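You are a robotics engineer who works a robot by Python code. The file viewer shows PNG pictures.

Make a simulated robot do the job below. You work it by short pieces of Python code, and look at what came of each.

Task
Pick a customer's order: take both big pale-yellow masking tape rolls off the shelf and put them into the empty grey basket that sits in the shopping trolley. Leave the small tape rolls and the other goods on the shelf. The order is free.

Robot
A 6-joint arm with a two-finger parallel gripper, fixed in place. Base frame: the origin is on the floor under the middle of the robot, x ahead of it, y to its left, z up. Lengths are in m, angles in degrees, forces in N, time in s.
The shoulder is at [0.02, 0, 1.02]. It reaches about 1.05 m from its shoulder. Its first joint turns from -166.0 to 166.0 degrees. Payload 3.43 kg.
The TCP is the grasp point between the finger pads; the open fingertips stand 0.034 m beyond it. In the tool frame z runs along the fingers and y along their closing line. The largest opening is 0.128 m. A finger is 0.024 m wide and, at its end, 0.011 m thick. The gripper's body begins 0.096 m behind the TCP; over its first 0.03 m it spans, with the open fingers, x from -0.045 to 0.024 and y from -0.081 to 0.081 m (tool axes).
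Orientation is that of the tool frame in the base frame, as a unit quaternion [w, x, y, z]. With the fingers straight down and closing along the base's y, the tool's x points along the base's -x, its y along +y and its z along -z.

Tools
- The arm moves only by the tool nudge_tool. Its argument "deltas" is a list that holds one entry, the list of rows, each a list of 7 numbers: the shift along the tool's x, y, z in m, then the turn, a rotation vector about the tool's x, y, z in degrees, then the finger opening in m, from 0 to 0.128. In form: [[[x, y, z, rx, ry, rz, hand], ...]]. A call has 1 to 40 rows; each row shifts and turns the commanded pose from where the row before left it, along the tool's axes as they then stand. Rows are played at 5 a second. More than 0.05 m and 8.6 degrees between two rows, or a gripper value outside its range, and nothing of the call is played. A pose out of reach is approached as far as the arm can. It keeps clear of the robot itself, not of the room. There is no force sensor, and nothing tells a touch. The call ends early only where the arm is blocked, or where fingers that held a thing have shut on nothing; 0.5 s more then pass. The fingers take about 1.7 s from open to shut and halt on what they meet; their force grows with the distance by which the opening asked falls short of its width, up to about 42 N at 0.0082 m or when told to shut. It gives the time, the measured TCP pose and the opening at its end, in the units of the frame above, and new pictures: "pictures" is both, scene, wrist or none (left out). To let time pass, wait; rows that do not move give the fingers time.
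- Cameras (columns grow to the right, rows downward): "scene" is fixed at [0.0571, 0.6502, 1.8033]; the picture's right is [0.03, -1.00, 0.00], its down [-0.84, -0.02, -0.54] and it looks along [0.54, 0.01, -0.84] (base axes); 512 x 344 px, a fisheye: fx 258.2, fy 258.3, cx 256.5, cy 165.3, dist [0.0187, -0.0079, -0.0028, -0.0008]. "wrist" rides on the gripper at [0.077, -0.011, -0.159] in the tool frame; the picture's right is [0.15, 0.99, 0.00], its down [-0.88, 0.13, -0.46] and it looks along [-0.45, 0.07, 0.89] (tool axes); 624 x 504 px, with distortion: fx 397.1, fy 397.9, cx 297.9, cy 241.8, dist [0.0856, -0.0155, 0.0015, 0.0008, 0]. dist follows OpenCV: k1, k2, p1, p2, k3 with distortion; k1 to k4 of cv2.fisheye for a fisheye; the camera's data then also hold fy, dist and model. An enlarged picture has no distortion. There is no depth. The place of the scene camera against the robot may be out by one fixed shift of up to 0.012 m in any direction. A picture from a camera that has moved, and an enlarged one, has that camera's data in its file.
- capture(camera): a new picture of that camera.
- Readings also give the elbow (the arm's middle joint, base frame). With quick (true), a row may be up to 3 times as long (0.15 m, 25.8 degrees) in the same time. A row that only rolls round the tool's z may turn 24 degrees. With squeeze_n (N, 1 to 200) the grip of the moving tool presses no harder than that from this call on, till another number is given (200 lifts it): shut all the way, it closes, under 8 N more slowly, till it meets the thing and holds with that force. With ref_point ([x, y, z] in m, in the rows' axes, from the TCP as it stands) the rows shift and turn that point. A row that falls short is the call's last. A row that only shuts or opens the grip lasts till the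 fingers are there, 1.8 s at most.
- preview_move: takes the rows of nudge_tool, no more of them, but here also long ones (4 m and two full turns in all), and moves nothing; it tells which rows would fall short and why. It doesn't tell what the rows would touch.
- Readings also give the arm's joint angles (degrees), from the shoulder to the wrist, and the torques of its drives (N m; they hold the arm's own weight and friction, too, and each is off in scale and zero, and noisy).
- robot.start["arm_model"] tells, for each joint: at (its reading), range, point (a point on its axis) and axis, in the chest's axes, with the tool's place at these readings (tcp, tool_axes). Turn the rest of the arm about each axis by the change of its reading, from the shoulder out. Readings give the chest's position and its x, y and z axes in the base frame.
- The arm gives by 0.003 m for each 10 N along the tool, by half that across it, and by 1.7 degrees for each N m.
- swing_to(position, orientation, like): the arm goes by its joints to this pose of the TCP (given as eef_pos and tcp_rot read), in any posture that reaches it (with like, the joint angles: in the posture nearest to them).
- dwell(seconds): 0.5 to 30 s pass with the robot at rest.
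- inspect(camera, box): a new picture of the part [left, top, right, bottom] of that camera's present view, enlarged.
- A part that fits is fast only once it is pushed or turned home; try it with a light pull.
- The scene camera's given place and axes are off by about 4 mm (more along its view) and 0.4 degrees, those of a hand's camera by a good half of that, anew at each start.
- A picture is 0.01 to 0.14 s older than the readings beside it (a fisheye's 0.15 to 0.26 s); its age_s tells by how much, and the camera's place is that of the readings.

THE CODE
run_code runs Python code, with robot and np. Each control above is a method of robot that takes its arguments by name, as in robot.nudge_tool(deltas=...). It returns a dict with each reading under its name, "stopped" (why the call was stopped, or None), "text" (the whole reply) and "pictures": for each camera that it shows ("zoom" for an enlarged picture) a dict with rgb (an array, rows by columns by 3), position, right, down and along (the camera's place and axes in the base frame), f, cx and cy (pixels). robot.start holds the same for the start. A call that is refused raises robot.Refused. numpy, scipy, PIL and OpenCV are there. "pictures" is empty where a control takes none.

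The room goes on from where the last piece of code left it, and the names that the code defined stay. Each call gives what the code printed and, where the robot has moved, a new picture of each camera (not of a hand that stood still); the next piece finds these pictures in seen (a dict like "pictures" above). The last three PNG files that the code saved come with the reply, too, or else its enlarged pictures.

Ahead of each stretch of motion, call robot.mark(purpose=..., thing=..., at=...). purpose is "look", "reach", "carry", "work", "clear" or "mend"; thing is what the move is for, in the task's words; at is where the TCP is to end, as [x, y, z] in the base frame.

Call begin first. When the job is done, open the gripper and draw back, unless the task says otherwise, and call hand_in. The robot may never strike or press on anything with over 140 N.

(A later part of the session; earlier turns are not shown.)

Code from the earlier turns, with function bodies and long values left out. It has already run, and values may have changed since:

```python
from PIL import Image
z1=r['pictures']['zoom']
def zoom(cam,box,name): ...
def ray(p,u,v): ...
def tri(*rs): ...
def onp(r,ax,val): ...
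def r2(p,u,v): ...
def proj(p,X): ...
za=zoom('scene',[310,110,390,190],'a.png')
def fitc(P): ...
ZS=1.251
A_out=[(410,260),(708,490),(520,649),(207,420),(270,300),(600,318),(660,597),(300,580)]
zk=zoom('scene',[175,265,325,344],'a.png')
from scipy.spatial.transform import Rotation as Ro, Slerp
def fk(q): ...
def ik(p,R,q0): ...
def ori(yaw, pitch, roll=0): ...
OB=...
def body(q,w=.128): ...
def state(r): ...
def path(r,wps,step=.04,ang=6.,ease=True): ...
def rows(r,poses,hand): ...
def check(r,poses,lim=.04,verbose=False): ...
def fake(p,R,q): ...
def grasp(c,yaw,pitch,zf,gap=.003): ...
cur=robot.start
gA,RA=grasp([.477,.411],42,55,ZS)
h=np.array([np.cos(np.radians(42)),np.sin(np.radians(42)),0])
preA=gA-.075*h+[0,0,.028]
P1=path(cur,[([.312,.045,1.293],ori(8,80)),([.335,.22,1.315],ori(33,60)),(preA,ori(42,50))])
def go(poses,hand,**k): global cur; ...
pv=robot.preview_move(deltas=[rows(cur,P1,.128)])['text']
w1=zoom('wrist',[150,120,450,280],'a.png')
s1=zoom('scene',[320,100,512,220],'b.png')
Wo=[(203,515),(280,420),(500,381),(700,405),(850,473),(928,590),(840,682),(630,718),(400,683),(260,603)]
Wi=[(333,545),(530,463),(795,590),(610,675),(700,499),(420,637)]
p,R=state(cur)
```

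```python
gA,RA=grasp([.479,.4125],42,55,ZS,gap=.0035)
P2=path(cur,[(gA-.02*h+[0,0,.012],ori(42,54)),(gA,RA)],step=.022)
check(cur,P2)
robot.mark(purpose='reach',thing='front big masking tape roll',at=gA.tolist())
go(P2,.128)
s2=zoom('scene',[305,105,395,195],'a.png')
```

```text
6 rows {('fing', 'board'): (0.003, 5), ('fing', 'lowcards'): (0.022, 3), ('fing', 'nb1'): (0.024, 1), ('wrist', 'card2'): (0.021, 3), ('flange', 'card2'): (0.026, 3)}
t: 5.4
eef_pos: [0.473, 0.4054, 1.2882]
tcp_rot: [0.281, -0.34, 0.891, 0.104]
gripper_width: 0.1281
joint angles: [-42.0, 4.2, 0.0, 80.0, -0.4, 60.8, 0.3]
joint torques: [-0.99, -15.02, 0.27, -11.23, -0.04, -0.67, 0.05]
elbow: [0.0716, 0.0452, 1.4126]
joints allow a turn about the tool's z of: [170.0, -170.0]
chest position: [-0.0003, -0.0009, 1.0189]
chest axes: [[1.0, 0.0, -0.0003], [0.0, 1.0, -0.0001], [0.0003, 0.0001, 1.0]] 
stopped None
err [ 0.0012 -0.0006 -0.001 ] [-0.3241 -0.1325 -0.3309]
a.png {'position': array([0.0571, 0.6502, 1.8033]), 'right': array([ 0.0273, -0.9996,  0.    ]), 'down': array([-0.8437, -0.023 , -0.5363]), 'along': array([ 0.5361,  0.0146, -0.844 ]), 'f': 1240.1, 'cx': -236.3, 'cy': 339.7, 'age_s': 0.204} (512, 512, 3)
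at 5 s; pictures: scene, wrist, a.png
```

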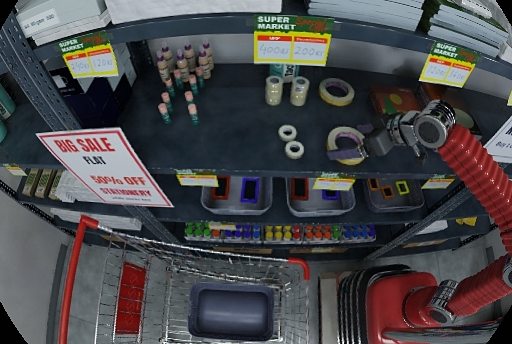

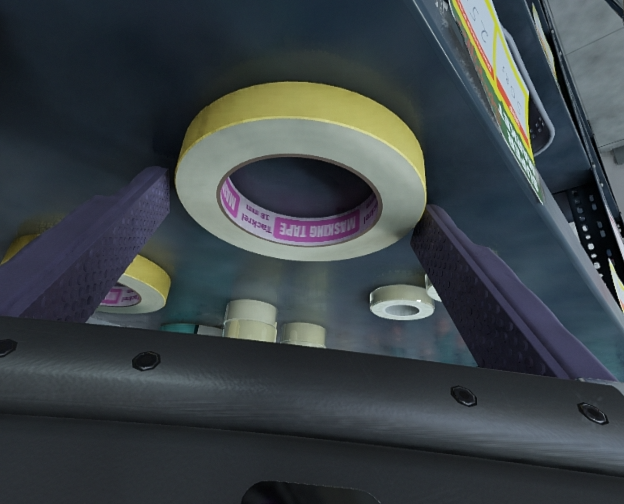

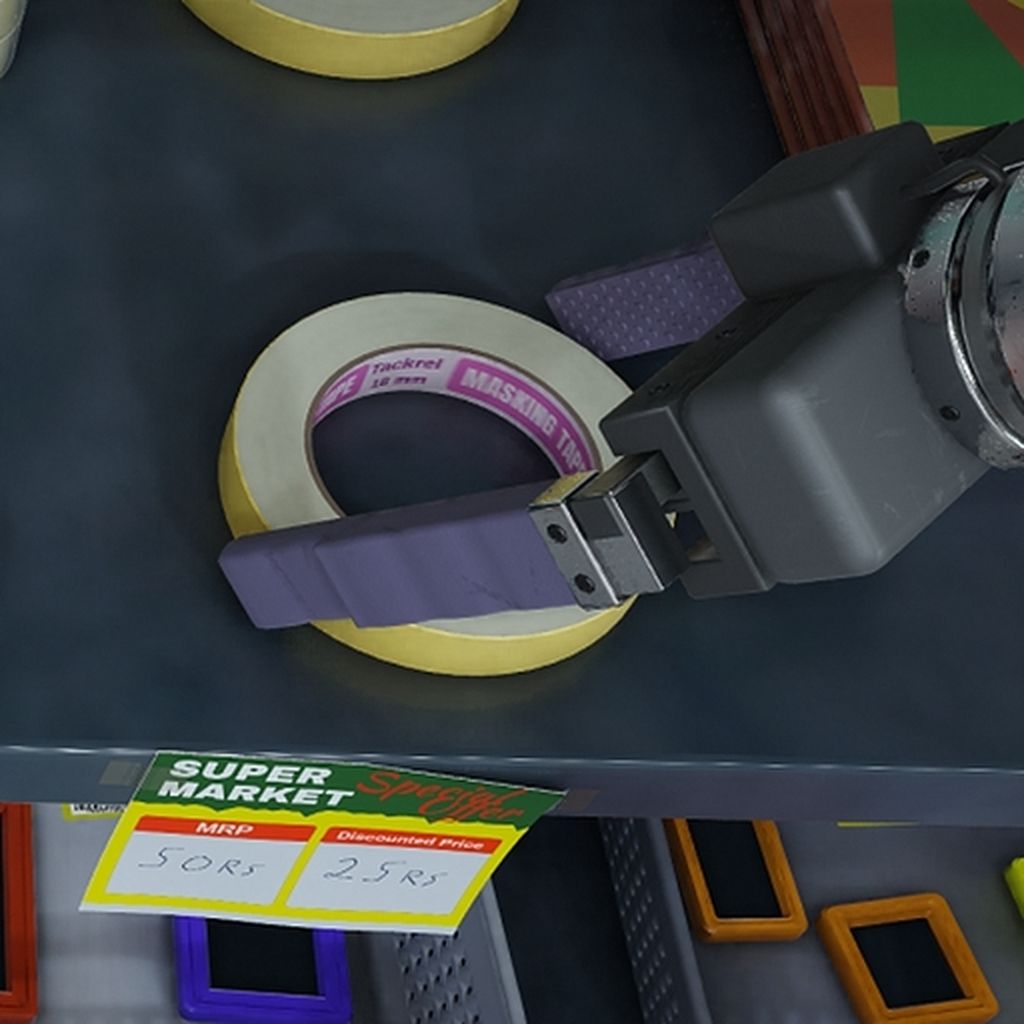

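```python
cur=robot.nudge_tool(deltas=[[[0,0,0,0,0,0,0.0]]]);print(cur['text'])
az=lambda p:np.degrees(np.arctan2(p[1]+.001,p[0]-.0195))
def W(p,pitch,dy=0): return (np.array(p,float),ori(az(p)+dy,pitch))
p,R=state(cur)
P3=path(cur,[W(p+[-.018,-.006,.014],54),W([.31,.43,1.31],53),W([.15,.62,1.15],57),W([.053,.735,.83],65)],step=.045)
q=check(cur,P3,verbose=True)
print(robot.preview_move(deltas=[rows(cur,P3,0)])['text'])
f=fake(*P3[-1],q)
for pit in(58,62,66):
    check(f,path(f,[grasp([.053,.738],87.4,pit,.513)]))
```

```text
t: 6.6
eef_pos: [0.4745, 0.4051, 1.288]
tcp_rot: [0.282, -0.34, 0.891, 0.106]
gripper_width: 0.1171
joint angles: [-41.9, 4.1, 0.0, 80.1, -0.4, 60.7, 0.3]
joint torques: [-0.48, -13.66, 0.23, -11.63, -0.03, -0.32, 0.02]
elbow: [0.0693, 0.0426, 1.414]
joints allow a turn about the tool's z of: [170.0, -170.0]
chest position: [-0.0003, -0.001, 1.0189]
chest axes: [[1.0, 0.0, -0.0002], [0.0, 1.0, 0.0], [0.0002, 0.0, 1.0]]
0 [0.464 0.401 1.298] [-42.   3.   0.  81.  -0.  61.  -0.] 0.0
1 [0.433 0.4   1.305] [-44.  -1.   0.  84.  -0.  61.   0.] 0.0
2 [0.39  0.407 1.308] [-48.  -5.   0.  88.   0.  60.   0.] 0.0
3 [0.348 0.417 1.309] [-52.  -8.   0.  90.   0.  60.  -0.] 0.0
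4 [0.306 0.432 1.31 ] [-56.  -9.   0.  92.  -0.  60.   0.] 0.0
5 [0.271 0.455 1.301] [-61.  -9.   0.  93.  -0.  59.   0.] 0.0
6 [0.244 0.484 1.282] [-65.  -8.   0.  94.  -1.  57.   1.] 0.0
7 [0.221 0.513 1.26 ] [-69.  -5.   0.  95.  -1.  55.   1.] 0.0
8 [0.202 0.543 1.235] [-72.  -2.   0.  95.  -0.  52.   1.] 0.0
9 [0.183 0.572 1.208] [-74.   1.   0.  95.  -0.  49.   0.] 0.0
10 [0.166 0.599 1.178] [-76.   5.   0.  94.   0.  47.   0.] 0.0
11 [0.148 0.622 1.146] [-78.   9.   0.  94.  -0.  44.   0.] 0.0
12 [0.131 0.643 1.112] [-80.  12.   0.  94.  -0.  41.   0.] 0.0
13 [0.115 0.661 1.076] [-82.  16.   0.  94.  -0.  39.   0.] 0.0
14 [0.101 0.678 1.038] [-83.  20.   0.  94.  -1.  36.   0.] 0.0
15 [0.088 0.693 1.   ] [-84.  24.   0.  93.  -1.  34.   0.] 0.0
16 [0.077 0.707 0.96 ] [-85.  29.   0.  92.  -0.  31.   0.] 0.0
17 [0.067 0.718 0.919] [-86.  33.   0.  91.  -0.  29.  -0.] 0.0
18 [0.06  0.727 0.877] [-87.  37.   0.  90.  -0.  27.  -0.] 0.0
19 [0.055 0.733 0.845] [-87.  41.   0.  88.  -0.  25.  -0.] 0.0
20 [0.053 0.735 0.83 ] [-87.  43.   0.  88.   0.  25.  -0.] 0.0
21 rows {('wrist', 'card2'): (0.021, 1), ('flange', 'card2'): (0.025, 0), ('fing', 'board'): (0.012, 0), ('fing', 'lowcards'): (0.02, 1), ('fing', 'nb1'): (0.034, 0)}
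every row is in reach
9 rows {('fing', 'bR'): (0.031, 6), ('fing', 'bL'): (0.029, 8), ('fore', 'tfront'): (0.017, 8), ('body', 'bR'): (0.03, 8), ('body', 'bL'): (0.025, 8), ('cam', 'bnear'): (-0.005, 8), ('cam', 'tfront2'): (0.036, 8)}
9 rows {('fing', 'bR'): (0.031, 8), ('fing', 'bL'): (0.029, 8), ('fore', 'tfront'): (0.03, 8), ('body', 'bR'): (0.03, 8), ('body', 'bL'): (0.025, 8), ('cam', 'bnear'): (0.006, 8)}
9 rows {('fing', 'bR'): (0.031, 8), ('fing', 'bL'): (0.03, 7), ('body', 'bR'): (0.03, 8), ('body', 'bL'): (0.025, 8), ('cam', 'bnear'): (0.019, 8)}
at 7 s; pictures: scene, wrist
```

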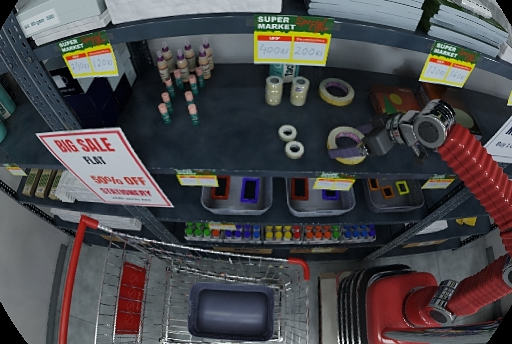

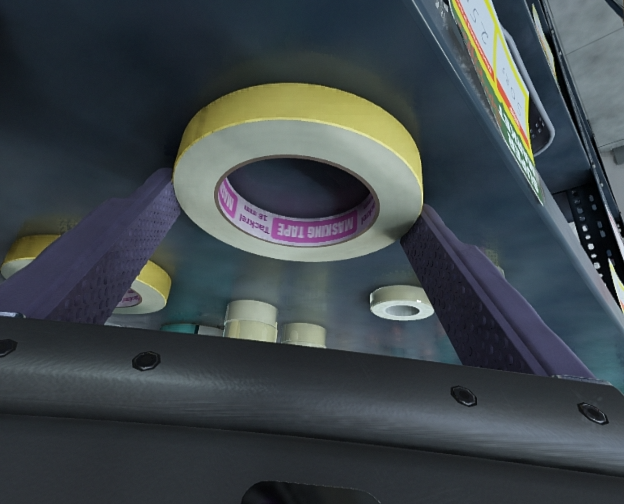

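```python
robot.mark(purpose='carry',thing='front big masking tape roll',at=[.053,.735,.55])
go(P3,0.)
w2=zoom('wrist',[100,0,520,340],'a.png')
s3=zoom('scene',[175,265,325,344],'b.png')
```

```text
t: 11.2
eef_pos: [0.0516, 0.735, 0.8272]
tcp_rot: [0.157, -0.674, 0.707, 0.149]
gripper_width: 0.117
joint angles: [-87.6, 42.3, 0.0, 88.3, -0.7, 24.4, 1.0]
joint torques: [-0.88, -27.14, 0.26, -10.09, -0.09, -0.58, 0.07]
elbow: [0.0331, 0.2979, 1.2875]
joints allow a turn about the tool's z of: [170.0, -170.0]
chest position: [-0.0005, -0.0009, 1.0189]
chest axes: [[1.0, 0.0, 0.0], [0.0, 1.0, -0.0001], [0.0, 0.0001, 1.0]] 
stopped None
err [-0.0014  0.     -0.0028] [-0.0139 -0.0538 -0.1437]
a.png {'position': array([0.056 , 0.598 , 0.9417]), 'right': array([-0.9944, -0.084 , -0.0643]), 'down': array([-0.1024,  0.6101,  0.7856]), 'along': array([-0.0268,  0.7879, -0.6153]), 'f': 600.4, 'cx': 295.1, 'cy': 355.6, 'age_s': 0.025} (503, 624, 3)
b.png {'position': array([0.0571, 0.6502, 1.8033]), 'right': array([ 0.0273, -0.9996,  0.    ]), 'down': array([-0.8437, -0.023 , -0.5363]), 'along': array([ 0.5361,  0.0146, -0.844 ]), 'f': 716.6, 'cx': 279.5, 'cy': -196.1, 'age_s': 0.206} (512, 512, 3)
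at 11 s; pictures: scene, wrist, a.png, b.png
```

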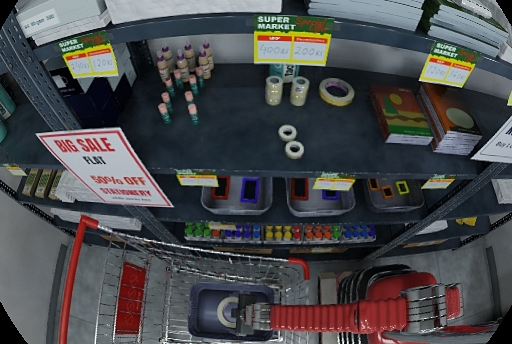

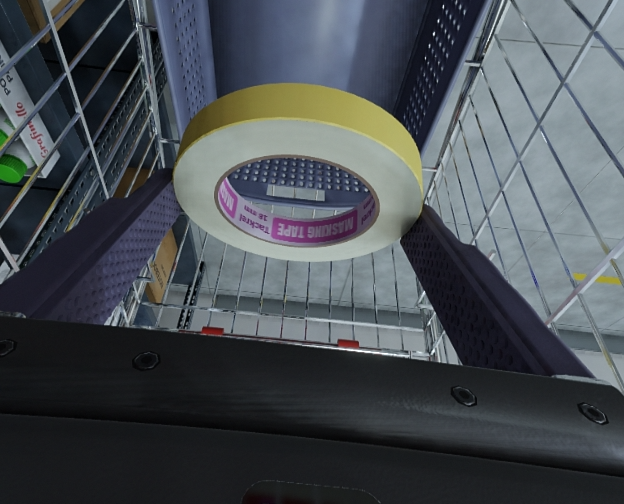

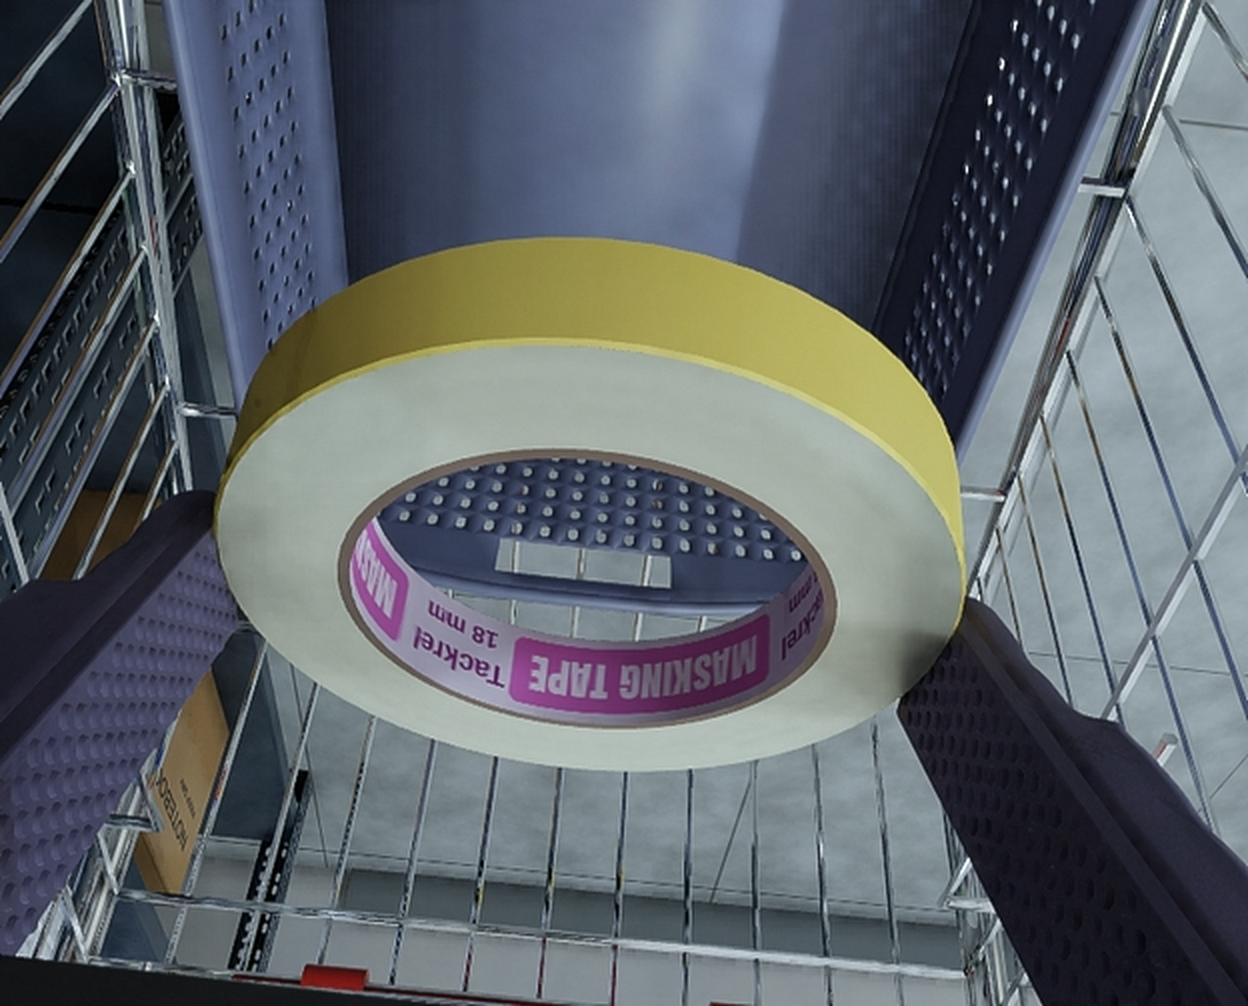

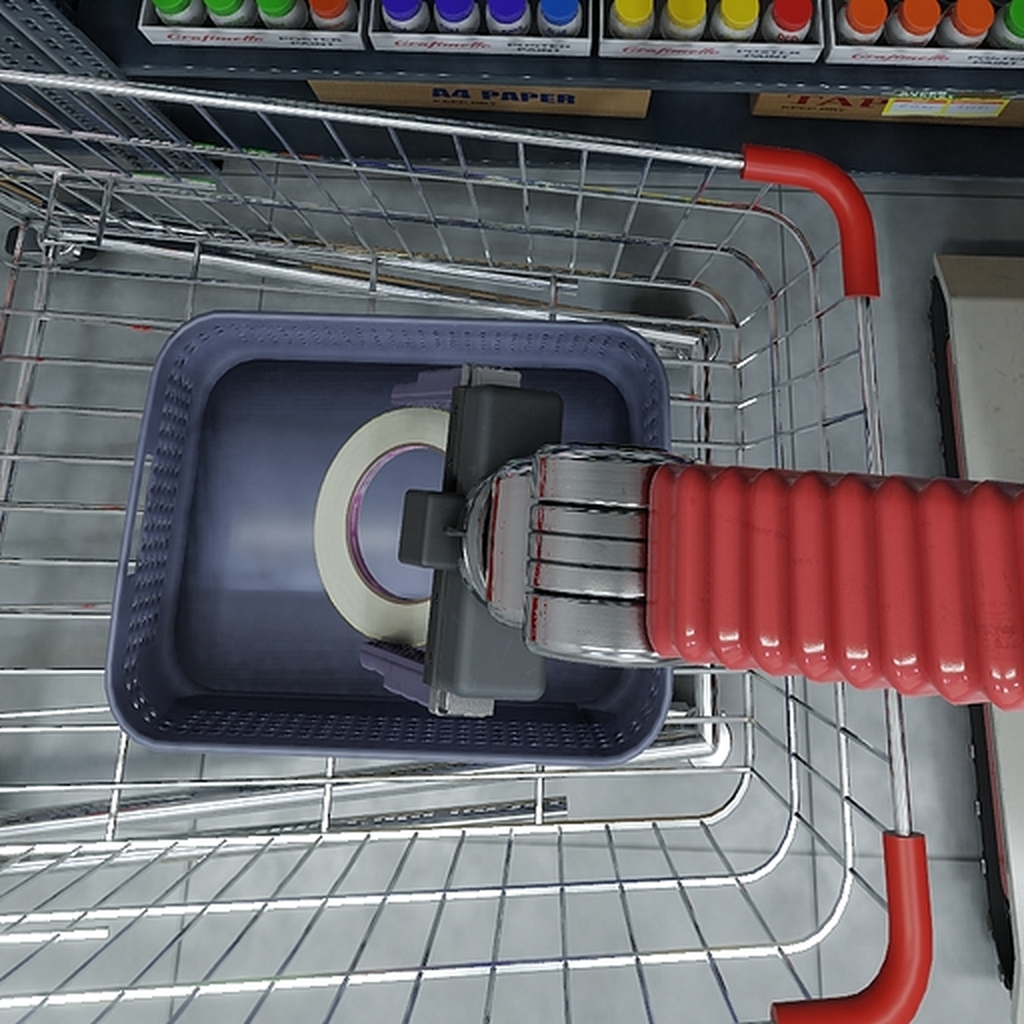

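```python
print('slot',tri(r2(zk,146,460),r2(w2,496,570)),tri(r2(zk,128,573),r2(w2,671,588)))
print('rim',tri(r2(zk,126,517),r2(w2,580,603)))
print('wires',tri(r2(zk,374,260),r2(w2,122,77)),tri(r2(zk,325,829),r2(w2,1122,190)),tri(r2(zk,111,838),r2(w2,1003,496)),tri(r2(zk,199,245),r2(w2,182,409)))
for zz in(.50,.51,.52):
    print(zz,[onp(r2(w2,*p),2,zz) for p in[(326,10),(346,270),(966,10),(878,310)]],[onp(r2(zk,*p),2,zz) for p in[(420,363),(400,695)]])
for zz in(.6,.62,.64):
    print(zz,[onp(r2(w2,*p),2,zz) for p in[(165,10),(235,400),(1155,10),(962,440)]],[onp(r2(zk,*p),2,zz) for p in[(420,314),(390,760)]])
s4=zoom('scene',[184,280,230,342],'a.png')
w3=zoom('wrist',[130,0,300,140],'b.png')
w4=zoom('wrist',[350,0,520,140],'c.png')
```

```text
slot (array([0.0859, 0.9496, 0.5997]), [0.0010578093770983767, 0.001057809377098378]) (array([0.0163, 0.95  , 0.599 ]), [0.0007947511775452484, 0.0007947511775452248])
rim (array([0.0509, 0.9556, 0.6073]), [0.0009188463381803967, 0.0009188463381804])
wires (array([0.2328, 0.8087, 0.5155]), [0.0007901125857606884, 0.0007901125857606408]) (array([-0.1274,  0.8077,  0.5155]), [0.000802763479330821, 0.0008027634793308055]) (array([-0.1366,  0.9546,  0.5141]), [0.00046111520944210413, 0.0004611152094420196]) (array([0.2397, 0.9556, 0.5139]), [0.0014664745088366021, 0.001466474508836602])
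0.5 [array([0.1611, 0.7854, 0.5   ]), array([0.1618, 0.8858, 0.5   ]), array([-0.0561,  0.7615,  0.5   ]), array([-0.0579,  0.8767,  0.5   ])] [array([0.1603, 0.7657, 0.5   ]), array([-0.0541,  0.7632,  0.5   ])]
0.51 [array([0.1587, 0.7812, 0.51  ]), array([0.1594, 0.8793, 0.51  ]), array([-0.0536,  0.7578,  0.51  ]), array([-0.0554,  0.8704,  0.51  ])] [array([0.1595, 0.7648, 0.51  ]), array([-0.0532,  0.7623,  0.51  ])]
0.52 [array([0.1563, 0.7769, 0.52  ]), array([0.157 , 0.8727, 0.52  ]), array([-0.051 ,  0.7541,  0.52  ]), array([-0.0528,  0.8641,  0.52  ])] [array([0.1587, 0.7639, 0.52  ]), array([-0.0523,  0.7614,  0.52  ])]
0.6 [array([0.1813, 0.7478, 0.6   ]), array([0.1817, 0.8775, 0.6   ]), array([-0.0783,  0.7192,  0.6   ]), array([-0.0748,  0.8602,  0.6   ])] [array([0.1853, 0.7594, 0.6   ]), array([-0.0799,  0.7581,  0.6   ])]
0.62 [array([0.174 , 0.7391, 0.62  ]), array([0.1743, 0.8611, 0.62  ]), array([-0.0705,  0.7121,  0.62  ]), array([-0.0671,  0.8449,  0.62  ])] [array([0.1831, 0.7576, 0.62  ]), array([-0.0776,  0.7563,  0.62  ])]
0.64 [array([0.1666, 0.7303, 0.64  ]), array([0.167 , 0.8447, 0.64  ]), array([-0.0626,  0.705 ,  0.64  ]), array([-0.0595,  0.8295,  0.64  ])] [array([0.181 , 0.7558, 0.64  ]), array([-0.0753,  0.7545,  0.64  ])]
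a.png {'position': array([0.0571, 0.6502, 1.8033]), 'right': array([ 0.0273, -0.9996,  0.    ]), 'down': array([-0.8437, -0.023 , -0.5363]), 'along': array([ 0.5361,  0.0146, -0.844 ]), 'f': 1425.2, 'cx': 578.2, 'cy': -677.9, 'age_s': 0.206} (512, 512, 3)
b.png {'position': array([0.056 , 0.598 , 0.9417]), 'right': array([-0.9944, -0.084 , -0.0643]), 'down': array([-0.1024,  0.6101,  0.7856]), 'along': array([-0.0268,  0.7879, -0.6153]), 'f': 1475.0, 'cx': 614.6, 'cy': 874.1, 'age_s': 0.025} (503, 624, 3)
c.png {'position': array([0.056 , 0.598 , 0.9417]), 'right': array([-0.9944, -0.084 , -0.0643]), 'down': array([-0.1024,  0.6101,  0.7856]), 'along': array([-0.0268,  0.7879, -0.6153]), 'f': 1468.0, 'cx': -180.4, 'cy': 868.7, 'age_s': 0.025} (503, 624, 3)
at 11 s; pictures: a.png, b.png, c.png
```

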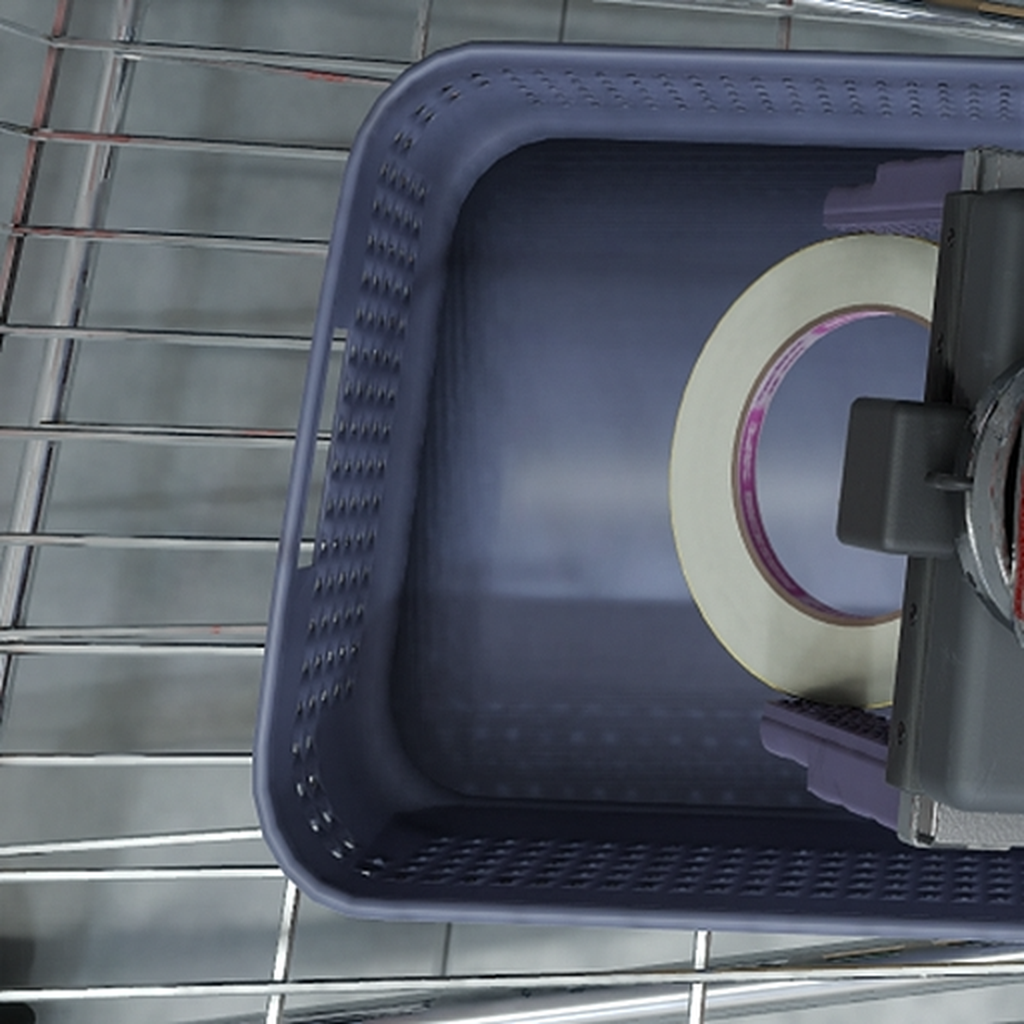

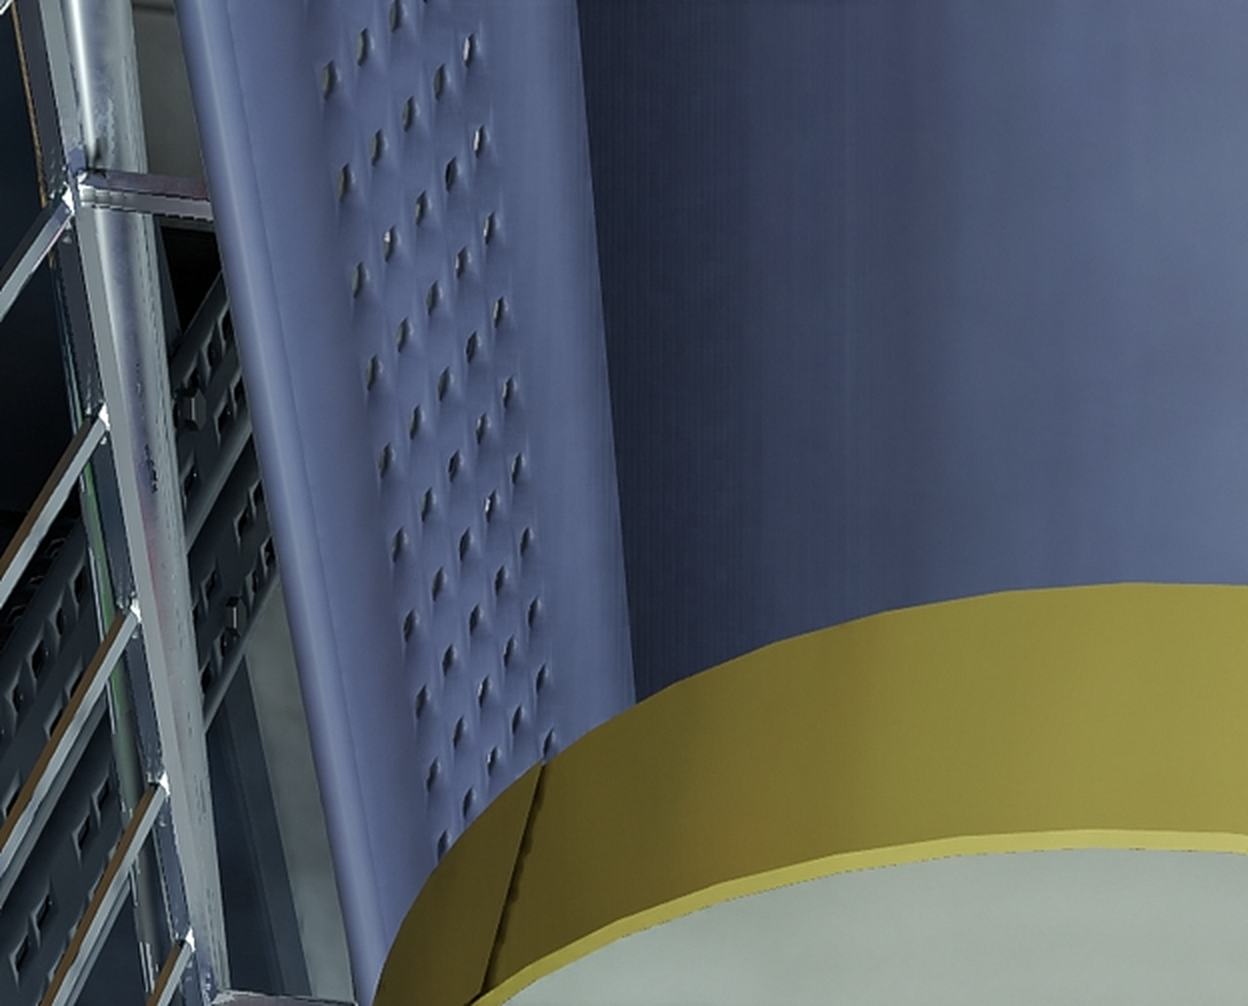

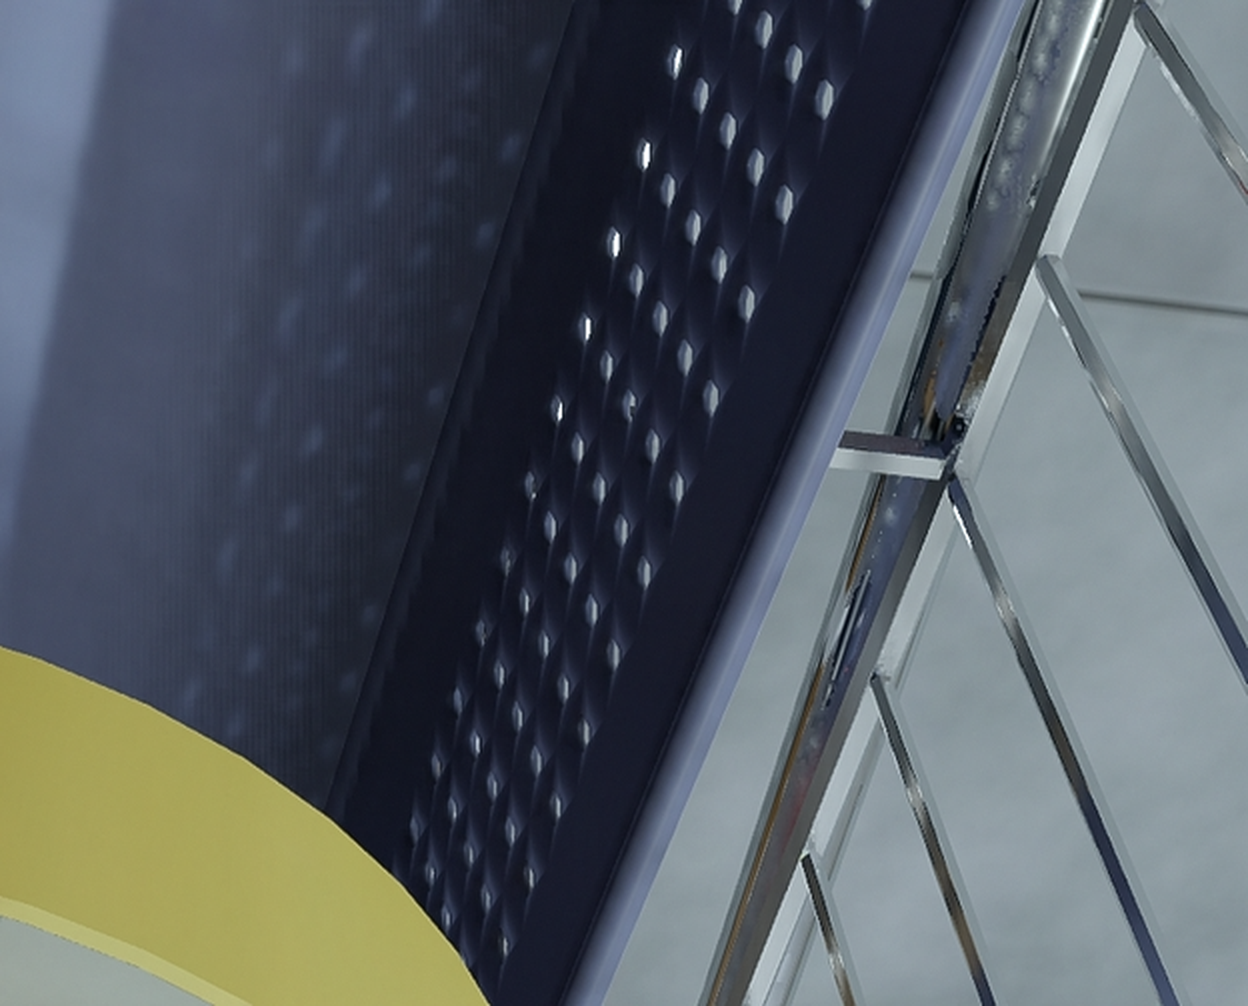

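```python
for k in('bnear','bfar','bR','bL'): OB[k][1][2]=.61
pA,RpA=grasp([.053,.736],87.4,61,.515)
P4=path(cur,[(pA+[0,0,.028],RpA)],step=.04)
q=check(cur,P4,verbose=True);f=fake(*P4[-1],q);check(f,path(f,[(pA,RpA)]),verbose=True)
pv=robot.preview_move(deltas=[rows(cur,P4+[(pA,RpA)],0)])['text'];print(pv)
if 'every row is in reach' in pv:
    robot.mark(purpose='carry',thing='front big masking tape roll',at=pA.tolist())
    go(P4,0.)
    w5=zoom('wrist',[0,0,624,380],'a.png')
    s5=zoom('scene',[175,265,325,344],'b.png')
```

```text
0 [0.052 0.735 0.813] [-88.  44.   0.  88.  -0.  23.   1.] 0.0
1 [0.052 0.734 0.784] [-88.  46.   0.  89.  -0.  19.   1.] 0.0
2 [0.052 0.733 0.744] [-88.  50.   0.  89.  -0.  15.   1.] 0.0
3 [0.052 0.733 0.704] [-87.  54.   0.  89.  -0.  10.   1.] 0.0
4 [0.052 0.732 0.665] [-87.  58.   0.  88.  -1.   6.   1.] 0.0
5 [0.053 0.731 0.625] [-87.  62.   0.  86.  -0.   3.   1.] 0.0
6 [0.053 0.73  0.595] [-87.  66.   0.  85.  -0.   0.   0.] 0.0
7 [0.053 0.73  0.582] [-87.  68.   0.  84.  -1.  -1.   1.] 0.0
8 rows {('fing', 'bR'): (0.031, 7), ('fing', 'bL'): (0.03, 7), ('fore', 'tfront'): (0.037, 7)}
0 [0.053 0.73  0.572] [-87.  69.   0.  83.  -1.  -1.   1.] 0.0
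1 [0.053 0.73  0.563] [-87.  70.   0.  82.  -0.  -1.   0.] 0.0
2 [0.053 0.73  0.554] [-87.  71.   0.  82.  -0.  -2.   0.] 0.0
3 rows {('fore', 'tfront'): (0.027, 2), ('fing', 'bR'): (0.031, 2), ('fing', 'bL'): (0.03, 0), ('body', 'bR'): (0.034, 2), ('body', 'bL'): (0.029, 2), ('cam', 'bnear'): (0.025, 2)}
every row is in reach
t: 13.1
eef_pos: [0.0516, 0.7296, 0.5816]
tcp_rot: [0.181, -0.669, 0.7, 0.173]
gripper_width: 0.117
joint angles: [-87.5, 67.2, 0.0, 84.6, 2.6, -0.9, -2.5]
joint torques: [-0.59, -30.05, 0.63, -7.37, 0.05, -0.7, -0.01]
elbow: [0.0389, 0.3838, 1.1371]
joints allow a turn about the tool's z of: [250.0, -270.0]
chest position: [-0.0005, -0.0009, 1.0189]
chest axes: [[1.0, 0.0, 0.0], [0.0, 1.0, -0.0001], [0.0, 0.0001, 1.0]] 
stopped None
err [-0.0011 -0.0004  0.    ] [-0.0037  0.0014  0.0059]
a.png {'position': array([0.0569, 0.5845, 0.6843]), 'right': array([-0.9939, -0.0836, -0.0719]), 'down': array([-0.1064,  0.554 ,  0.8257]), 'along': array([-0.0292,  0.8283, -0.5595]), 'f': 414.8, 'cx': 299.3, 'cy': 265.7, 'age_s': 0.048} (503, 624, 3)
b.png {'position': array([0.0571, 0.6502, 1.8033]), 'right': array([ 0.0273, -0.9996,  0.    ]), 'down': array([-0.8437, -0.023 , -0.5363]), 'along': array([ 0.5361,  0.0146, -0.844 ]), 'f': 716.6, 'cx': 279.5, 'cy': -196.1, 'age_s': 0.196} (512, 512, 3)
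at 13 s; pictures: scene, wrist, a.png, b.png
```

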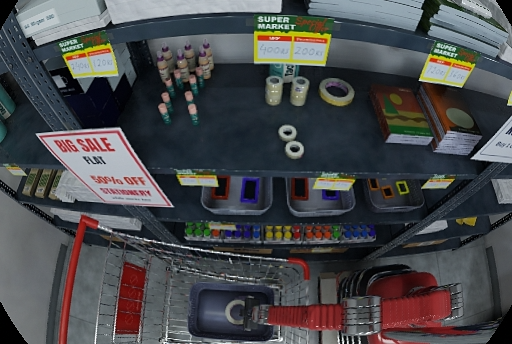

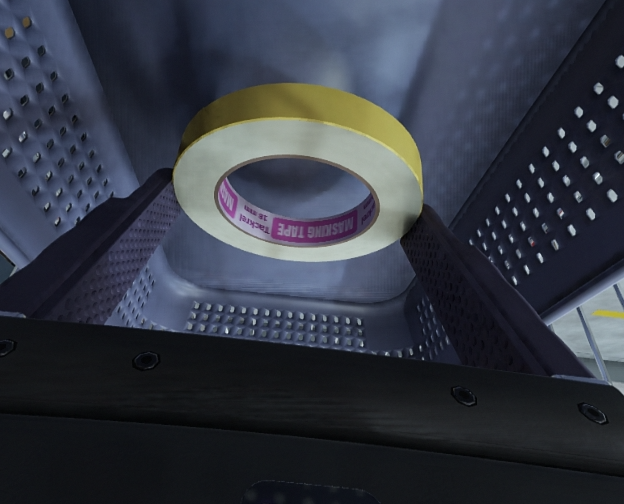

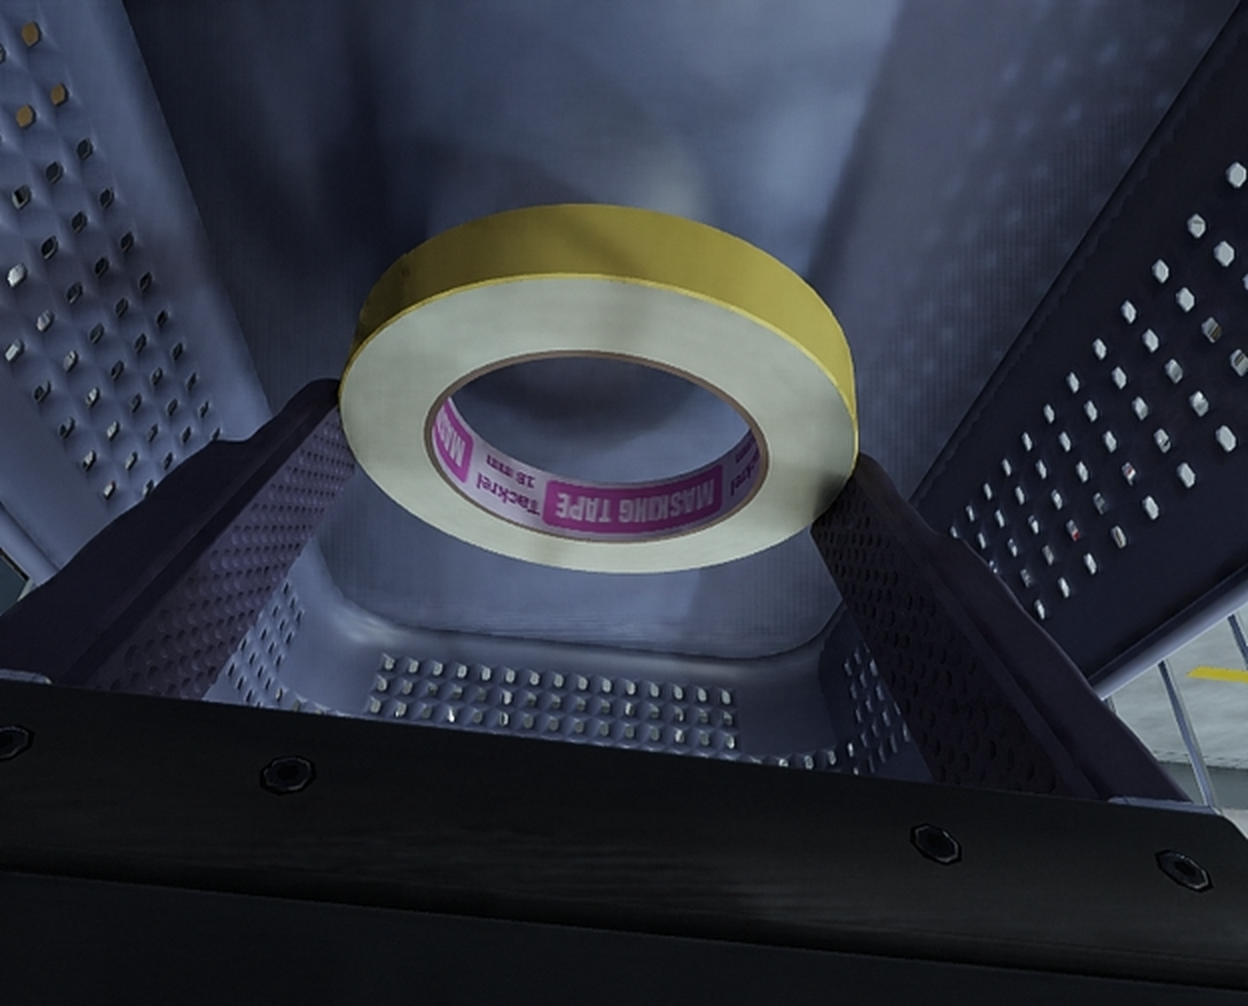

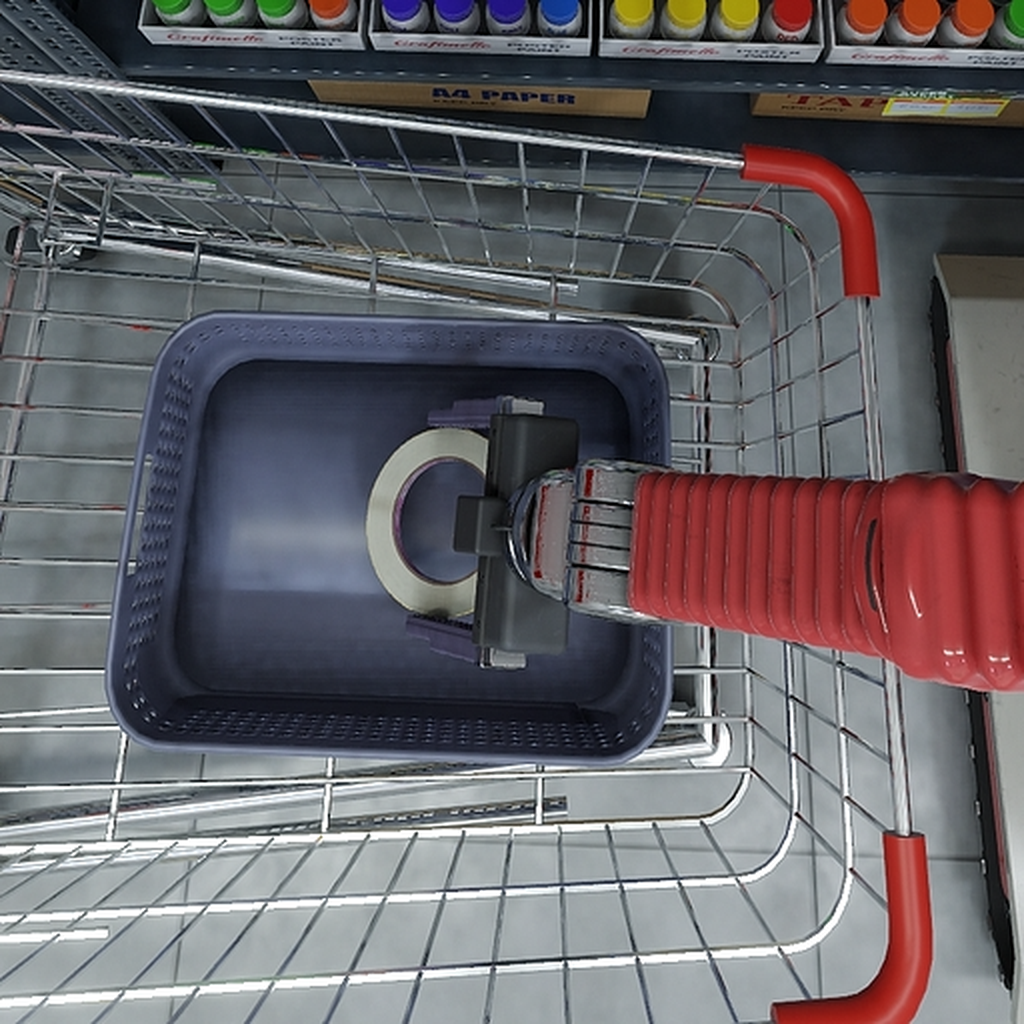

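```python
for zz in(.505,.51,.515,.52):
    print(zz,[onp(r2(w5,*p),2,zz) for p in[(122,10),(270,410),(1232,10),(915,495),(560,645)]])
Wi2=[(432,430),(570,357),(762,460),(620,538),(700,390),(490,510)]
p,R=state(cur)
# roll in the hand, in a frame level with the roll
Rl=ori(0,55)@R.T
for zz in(-.016,-.018,-.02):
    print(zz,fitc([onp((Rl@(r2(w5,*a)[0]-p),Rl@r2(w5,*a)[1]),2,zz) for a in Wi2]))
```

```text
0.505 [array([0.1622, 0.6757, 0.505 ]), array([0.1615, 0.7989, 0.505 ]), array([-0.057 ,  0.6503,  0.505 ]), array([-0.059 ,  0.8064,  0.505 ]), array([0.0582, 0.9515, 0.505 ])]
0.51 [array([0.1593, 0.6732, 0.51  ]), array([0.1586, 0.7929, 0.51  ]), array([-0.0539,  0.6485,  0.51  ]), array([-0.0557,  0.8002,  0.51  ]), array([0.0581, 0.9412, 0.51  ])]
0.515 [array([0.1563, 0.6706, 0.515 ]), array([0.1557, 0.787 , 0.515 ]), array([-0.0507,  0.6466,  0.515 ]), array([-0.0525,  0.794 ,  0.515 ]), array([0.0581, 0.931 , 0.515 ])]
0.52 [array([0.1534, 0.6681, 0.52  ]), array([0.1528, 0.781 , 0.52  ]), array([-0.0475,  0.6448,  0.52  ]), array([-0.0493,  0.7879,  0.52  ]), array([0.0581, 0.9208, 0.52  ])]
-0.016 (array([ 0.0055, -0.0024]), np.float64(0.03688712200858852), np.float64(0.000556793443672669))
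-0.018 (array([ 0.0087, -0.0022]), np.float64(0.03760336940924475), np.float64(0.0005676048552173285))
-0.02 (array([ 0.0118, -0.0021]), np.float64(0.03831961680990101), np.float64(0.0005784162667619955))
at 13 s; pictures: none, as the robot has not moved
```

```python
pA=np.array([.0525,.7295,.551])
robot.mark(purpose='carry',thing='front big masking tape roll',at=pA.tolist())
go(path(cur,[(pA,RpA)],step=.015),0.,pictures='wrist')
Image.fromarray(cur['pictures']['wrist']['rgb']).save('a.png')
if cur['stopped'] is None:
    robot.mark(purpose='clear',thing='front big masking tape roll',at=[.055,.72,.75])
    cur=robot.nudge_tool(deltas=[[[0,0,0,0,0,0,.128]]]);print(cur['text'])
```

```text
t: 14.3
eef_pos: [0.0534, 0.7296, 0.5532]
tcp_rot: [0.181, -0.669, 0.699, 0.174]
gripper_width: 0.117
joint angles: [-87.3, 70.8, 0.0, 82.3, -2.1, -2.3, 2.1]
joint torques: [-1.5, -27.97, 0.15, -6.19, 0.04, -0.45, -0.05]
elbow: [0.038, 0.3879, 1.1135]
joints allow a turn about the tool's z of: [190.0, -200.0]
chest position: [-0.0004, -0.0009, 1.0189]
chest axes: [[1.0, 0.0, -0.0001], [0.0, 1.0, -0.0001], [0.0001, 0.0001, 1.0]] 
stopped None
err [0.0009 0.0001 0.0022] [0.0964 0.0574 0.1034]
t: 15.1
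eef_pos: [0.0531, 0.7276, 0.5508]
tcp_rot: [0.179, -0.669, 0.7, 0.173]
gripper_width: 0.1278
joint angles: [-87.3, 70.9, 0.0, 82.1, -2.2, -1.8, 2.2]
joint torques: [-0.66, -29.04, 0.34, -7.09, -0.02, -0.5, 0.01]
elbow: [0.038, 0.3879, 1.1135]
joints allow a turn about the tool's z of: [190.0, -200.0]
chest position: [-0.0004, -0.0009, 1.0189]
chest axes: [[1.0, 0.0, -0.0001], [0.0, 1.0, -0.0001], [0.0001, 0.0001, 1.0]]
at 15 s; pictures: scene, wrist, a.png
```

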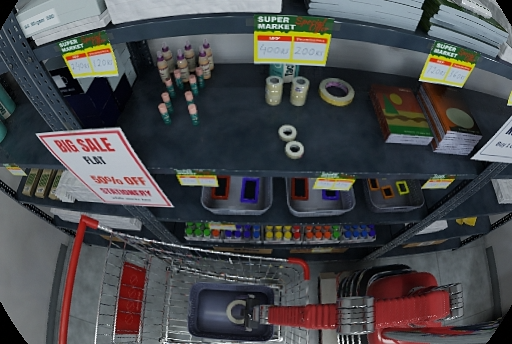

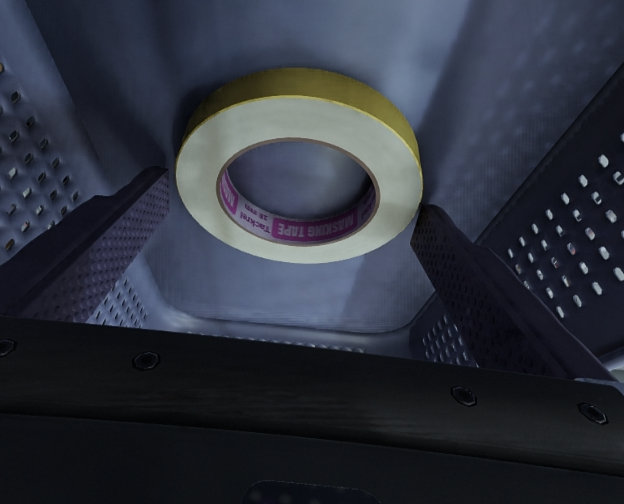

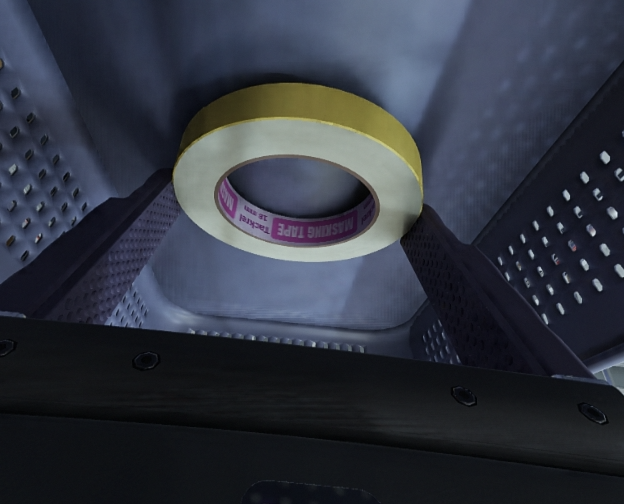

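```python
w6=zoom('wrist',[150,40,450,280],'a.png')
YB=22;hB=np.array([np.cos(np.radians(YB)),np.sin(np.radians(YB)),0])
gB,RB=grasp([.700,.406],YB,51,ZS,gap=.0035);preB=gB-.06*hB+[0,0,.026];print(gB,preB)
p,R=state(cur)
P5=path(cur,[W([p[0],.725,.66],60),W([.06,.70,.88],57),W([.15,.60,1.17],50),W([.30,.46,1.318],45,-10),W([.47,.40,1.318],43,-11),(preB,ori(YB,47))],step=.047)
q=check(cur,P5,verbose=True)
f=fake(*P5[-1],q);P6=path(f,[(gB,RB)],step=.02);check(f,P6,verbose=True)
print(robot.preview_move(deltas=[rows(cur,P5+P6,.128)])['text'])
```

```text
a.png {'position': array([0.0596, 0.5855, 0.6551]), 'right': array([-0.9941, -0.0835, -0.0698]), 'down': array([-0.1047,  0.5567,  0.8241]), 'along': array([-0.03  ,  0.8265, -0.5621]), 'f': 836.5, 'cx': 307.9, 'cy': 419.7, 'age_s': 0.022} (503, 624, 3)
[0.6888 0.4015 1.2885] [0.6332 0.379  1.3145]
0 [0.053 0.728 0.567] [-87.  69.   0.  83.  -7.  -2.   7.] 0.0
1 [0.053 0.727 0.602] [-87.  65.   0.  86. -11.  -1.  11.] 0.0
2 [0.053 0.725 0.648] [-87.  59.   0.  90.   2.   1.  -2.] 0.0
3 [0.053 0.723 0.695] [-87.  54.   0.  93.  -1.   3.   1.] 0.0
4 [0.054 0.719 0.741] [-87.  48.   0.  96.  -1.   5.   1.] 0.0
5 [0.056 0.714 0.787] [-87.  43.   0.  98.  -0.   8.   0.] 0.0
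6 [0.058 0.707 0.834] [-87.  37.   0. 100.  -0.  11.   0.] 0.0
7 [0.06  0.7   0.879] [-87.  32.   0. 101.   0.  14.  -0.] 0.0
8 [0.065 0.691 0.925] [-86.  27.   0. 102.   0.  17.  -0.] 0.0
9 [0.073 0.68  0.969] [-85.  22.   0. 103.   0.  20.  -0.] 0.0
10 [0.085 0.667 1.012] [-84.  18.   0. 103.   0.  23.  -0.] 0.0
11 [0.098 0.653 1.054] [-83.  13.   0. 103.   0.  27.  -0.] 0.0
12 [0.114 0.637 1.095] [-82.   9.   0. 103.   0.  30.  -0.] 0.0
13 [0.132 0.619 1.134] [-80.   5.   0. 102.   0.  33.  -0.] 0.0
14 [0.151 0.599 1.172] [-78.   2.   0. 102.   0.  37.  -0.] 0.0
15 [0.171 0.577 1.207] [-76.  -2.   0. 101.  -1.  40.   2.] 0.0
16 [0.193 0.552 1.24 ] [-74.  -4.   0.  99.  -4.  43.   6.] 0.0
17 [0.217 0.527 1.27 ] [-72.  -7.   0.  98.  -7.  47.  10.] 0.0
18 [0.245 0.5   1.296] [-69.  -9.   0.  96. -10.  50.  14.] 0.0
19 [0.275 0.476 1.314] [-66. -10.   0.  95. -12.  52.  17.] 0.0
20 [0.314 0.453 1.318] [-62. -10.   0.  95. -14.  52.  20.] 0.0
21 [0.356 0.434 1.318] [-57.  -9.   0.  94. -15.  51.  21.] 0.0
22 [0.4   0.418 1.318] [-53.  -7.   0.  93. -16.  50.  21.] 0.0
23 [0.445 0.406 1.318] [-49.  -4.   0.  90. -16.  49.  21.] 0.0
24 [0.49  0.396 1.318] [-45.  -0.   0.  86. -15.  49.  20.] 0.0
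25 [0.536 0.388 1.317] [-41.   5.   0.  80. -13.  51.  19.] 0.0
26 [0.582 0.382 1.316] [-38.  11.   0.  72. -12.  54.  17.] 0.0
27 [0.617 0.38  1.315] [-36.  16.   0.  65. -11.  57.  16.] 0.0
28 [0.633 0.379 1.314] [-35.  19.   0.  61. -10.  59.  15.] 0.0
29 rows {('fore', 'tfront'): (0.03, 0), ('body', 'bL'): (0.039, 0), ('fing', 'bR'): (0.031, 1), ('fing', 'bL'): (0.031, 0), ('cam', 'bnear'): (0.039, 0), ('fing', 'board'): (0.03, 28), ('fing', 'lowcards'): (0.036, 22), ('wrist', 'card2'): (0.023, 25), ('fing', 'nb1'): (0.013, 28), ('flange', 'card2'): (0.031, 25), ('fore', 'card2'): (0.027, 27)}
0 [0.638 0.381 1.312] [-35.  20.   0.  59. -10.  59.  14.] 0.0
1 [0.648 0.385 1.308] [-34.  22.   0.  56.  -9.  61.  14.] 0.0
2 [0.661 0.39  1.301] [-34.  25.   0.  52.  -9.  63.  13.] 0.0
3 [0.674 0.396 1.295] [-34.  29.   0.  47.  -8.  65.  12.] 0.0
4 [0.684 0.4   1.291] [-33.  32.   0.  43.  -8.  67.  12.] 0.0
5 [0.689 0.401 1.288] [-33.  33.   0.  41.  -8.  68.  12.] 0.0
6 rows {('fore', 'card2'): (0.033, 0), ('fing', 'board'): (0.003, 5), ('fing', 'nb1'): (0.014, 0), ('fing', 'stack'): (0.032, 5), ('body', 'nb1'): (0.038, 5)}
every row is in reach
at 15 s; pictures: scene, wrist, a.png
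```

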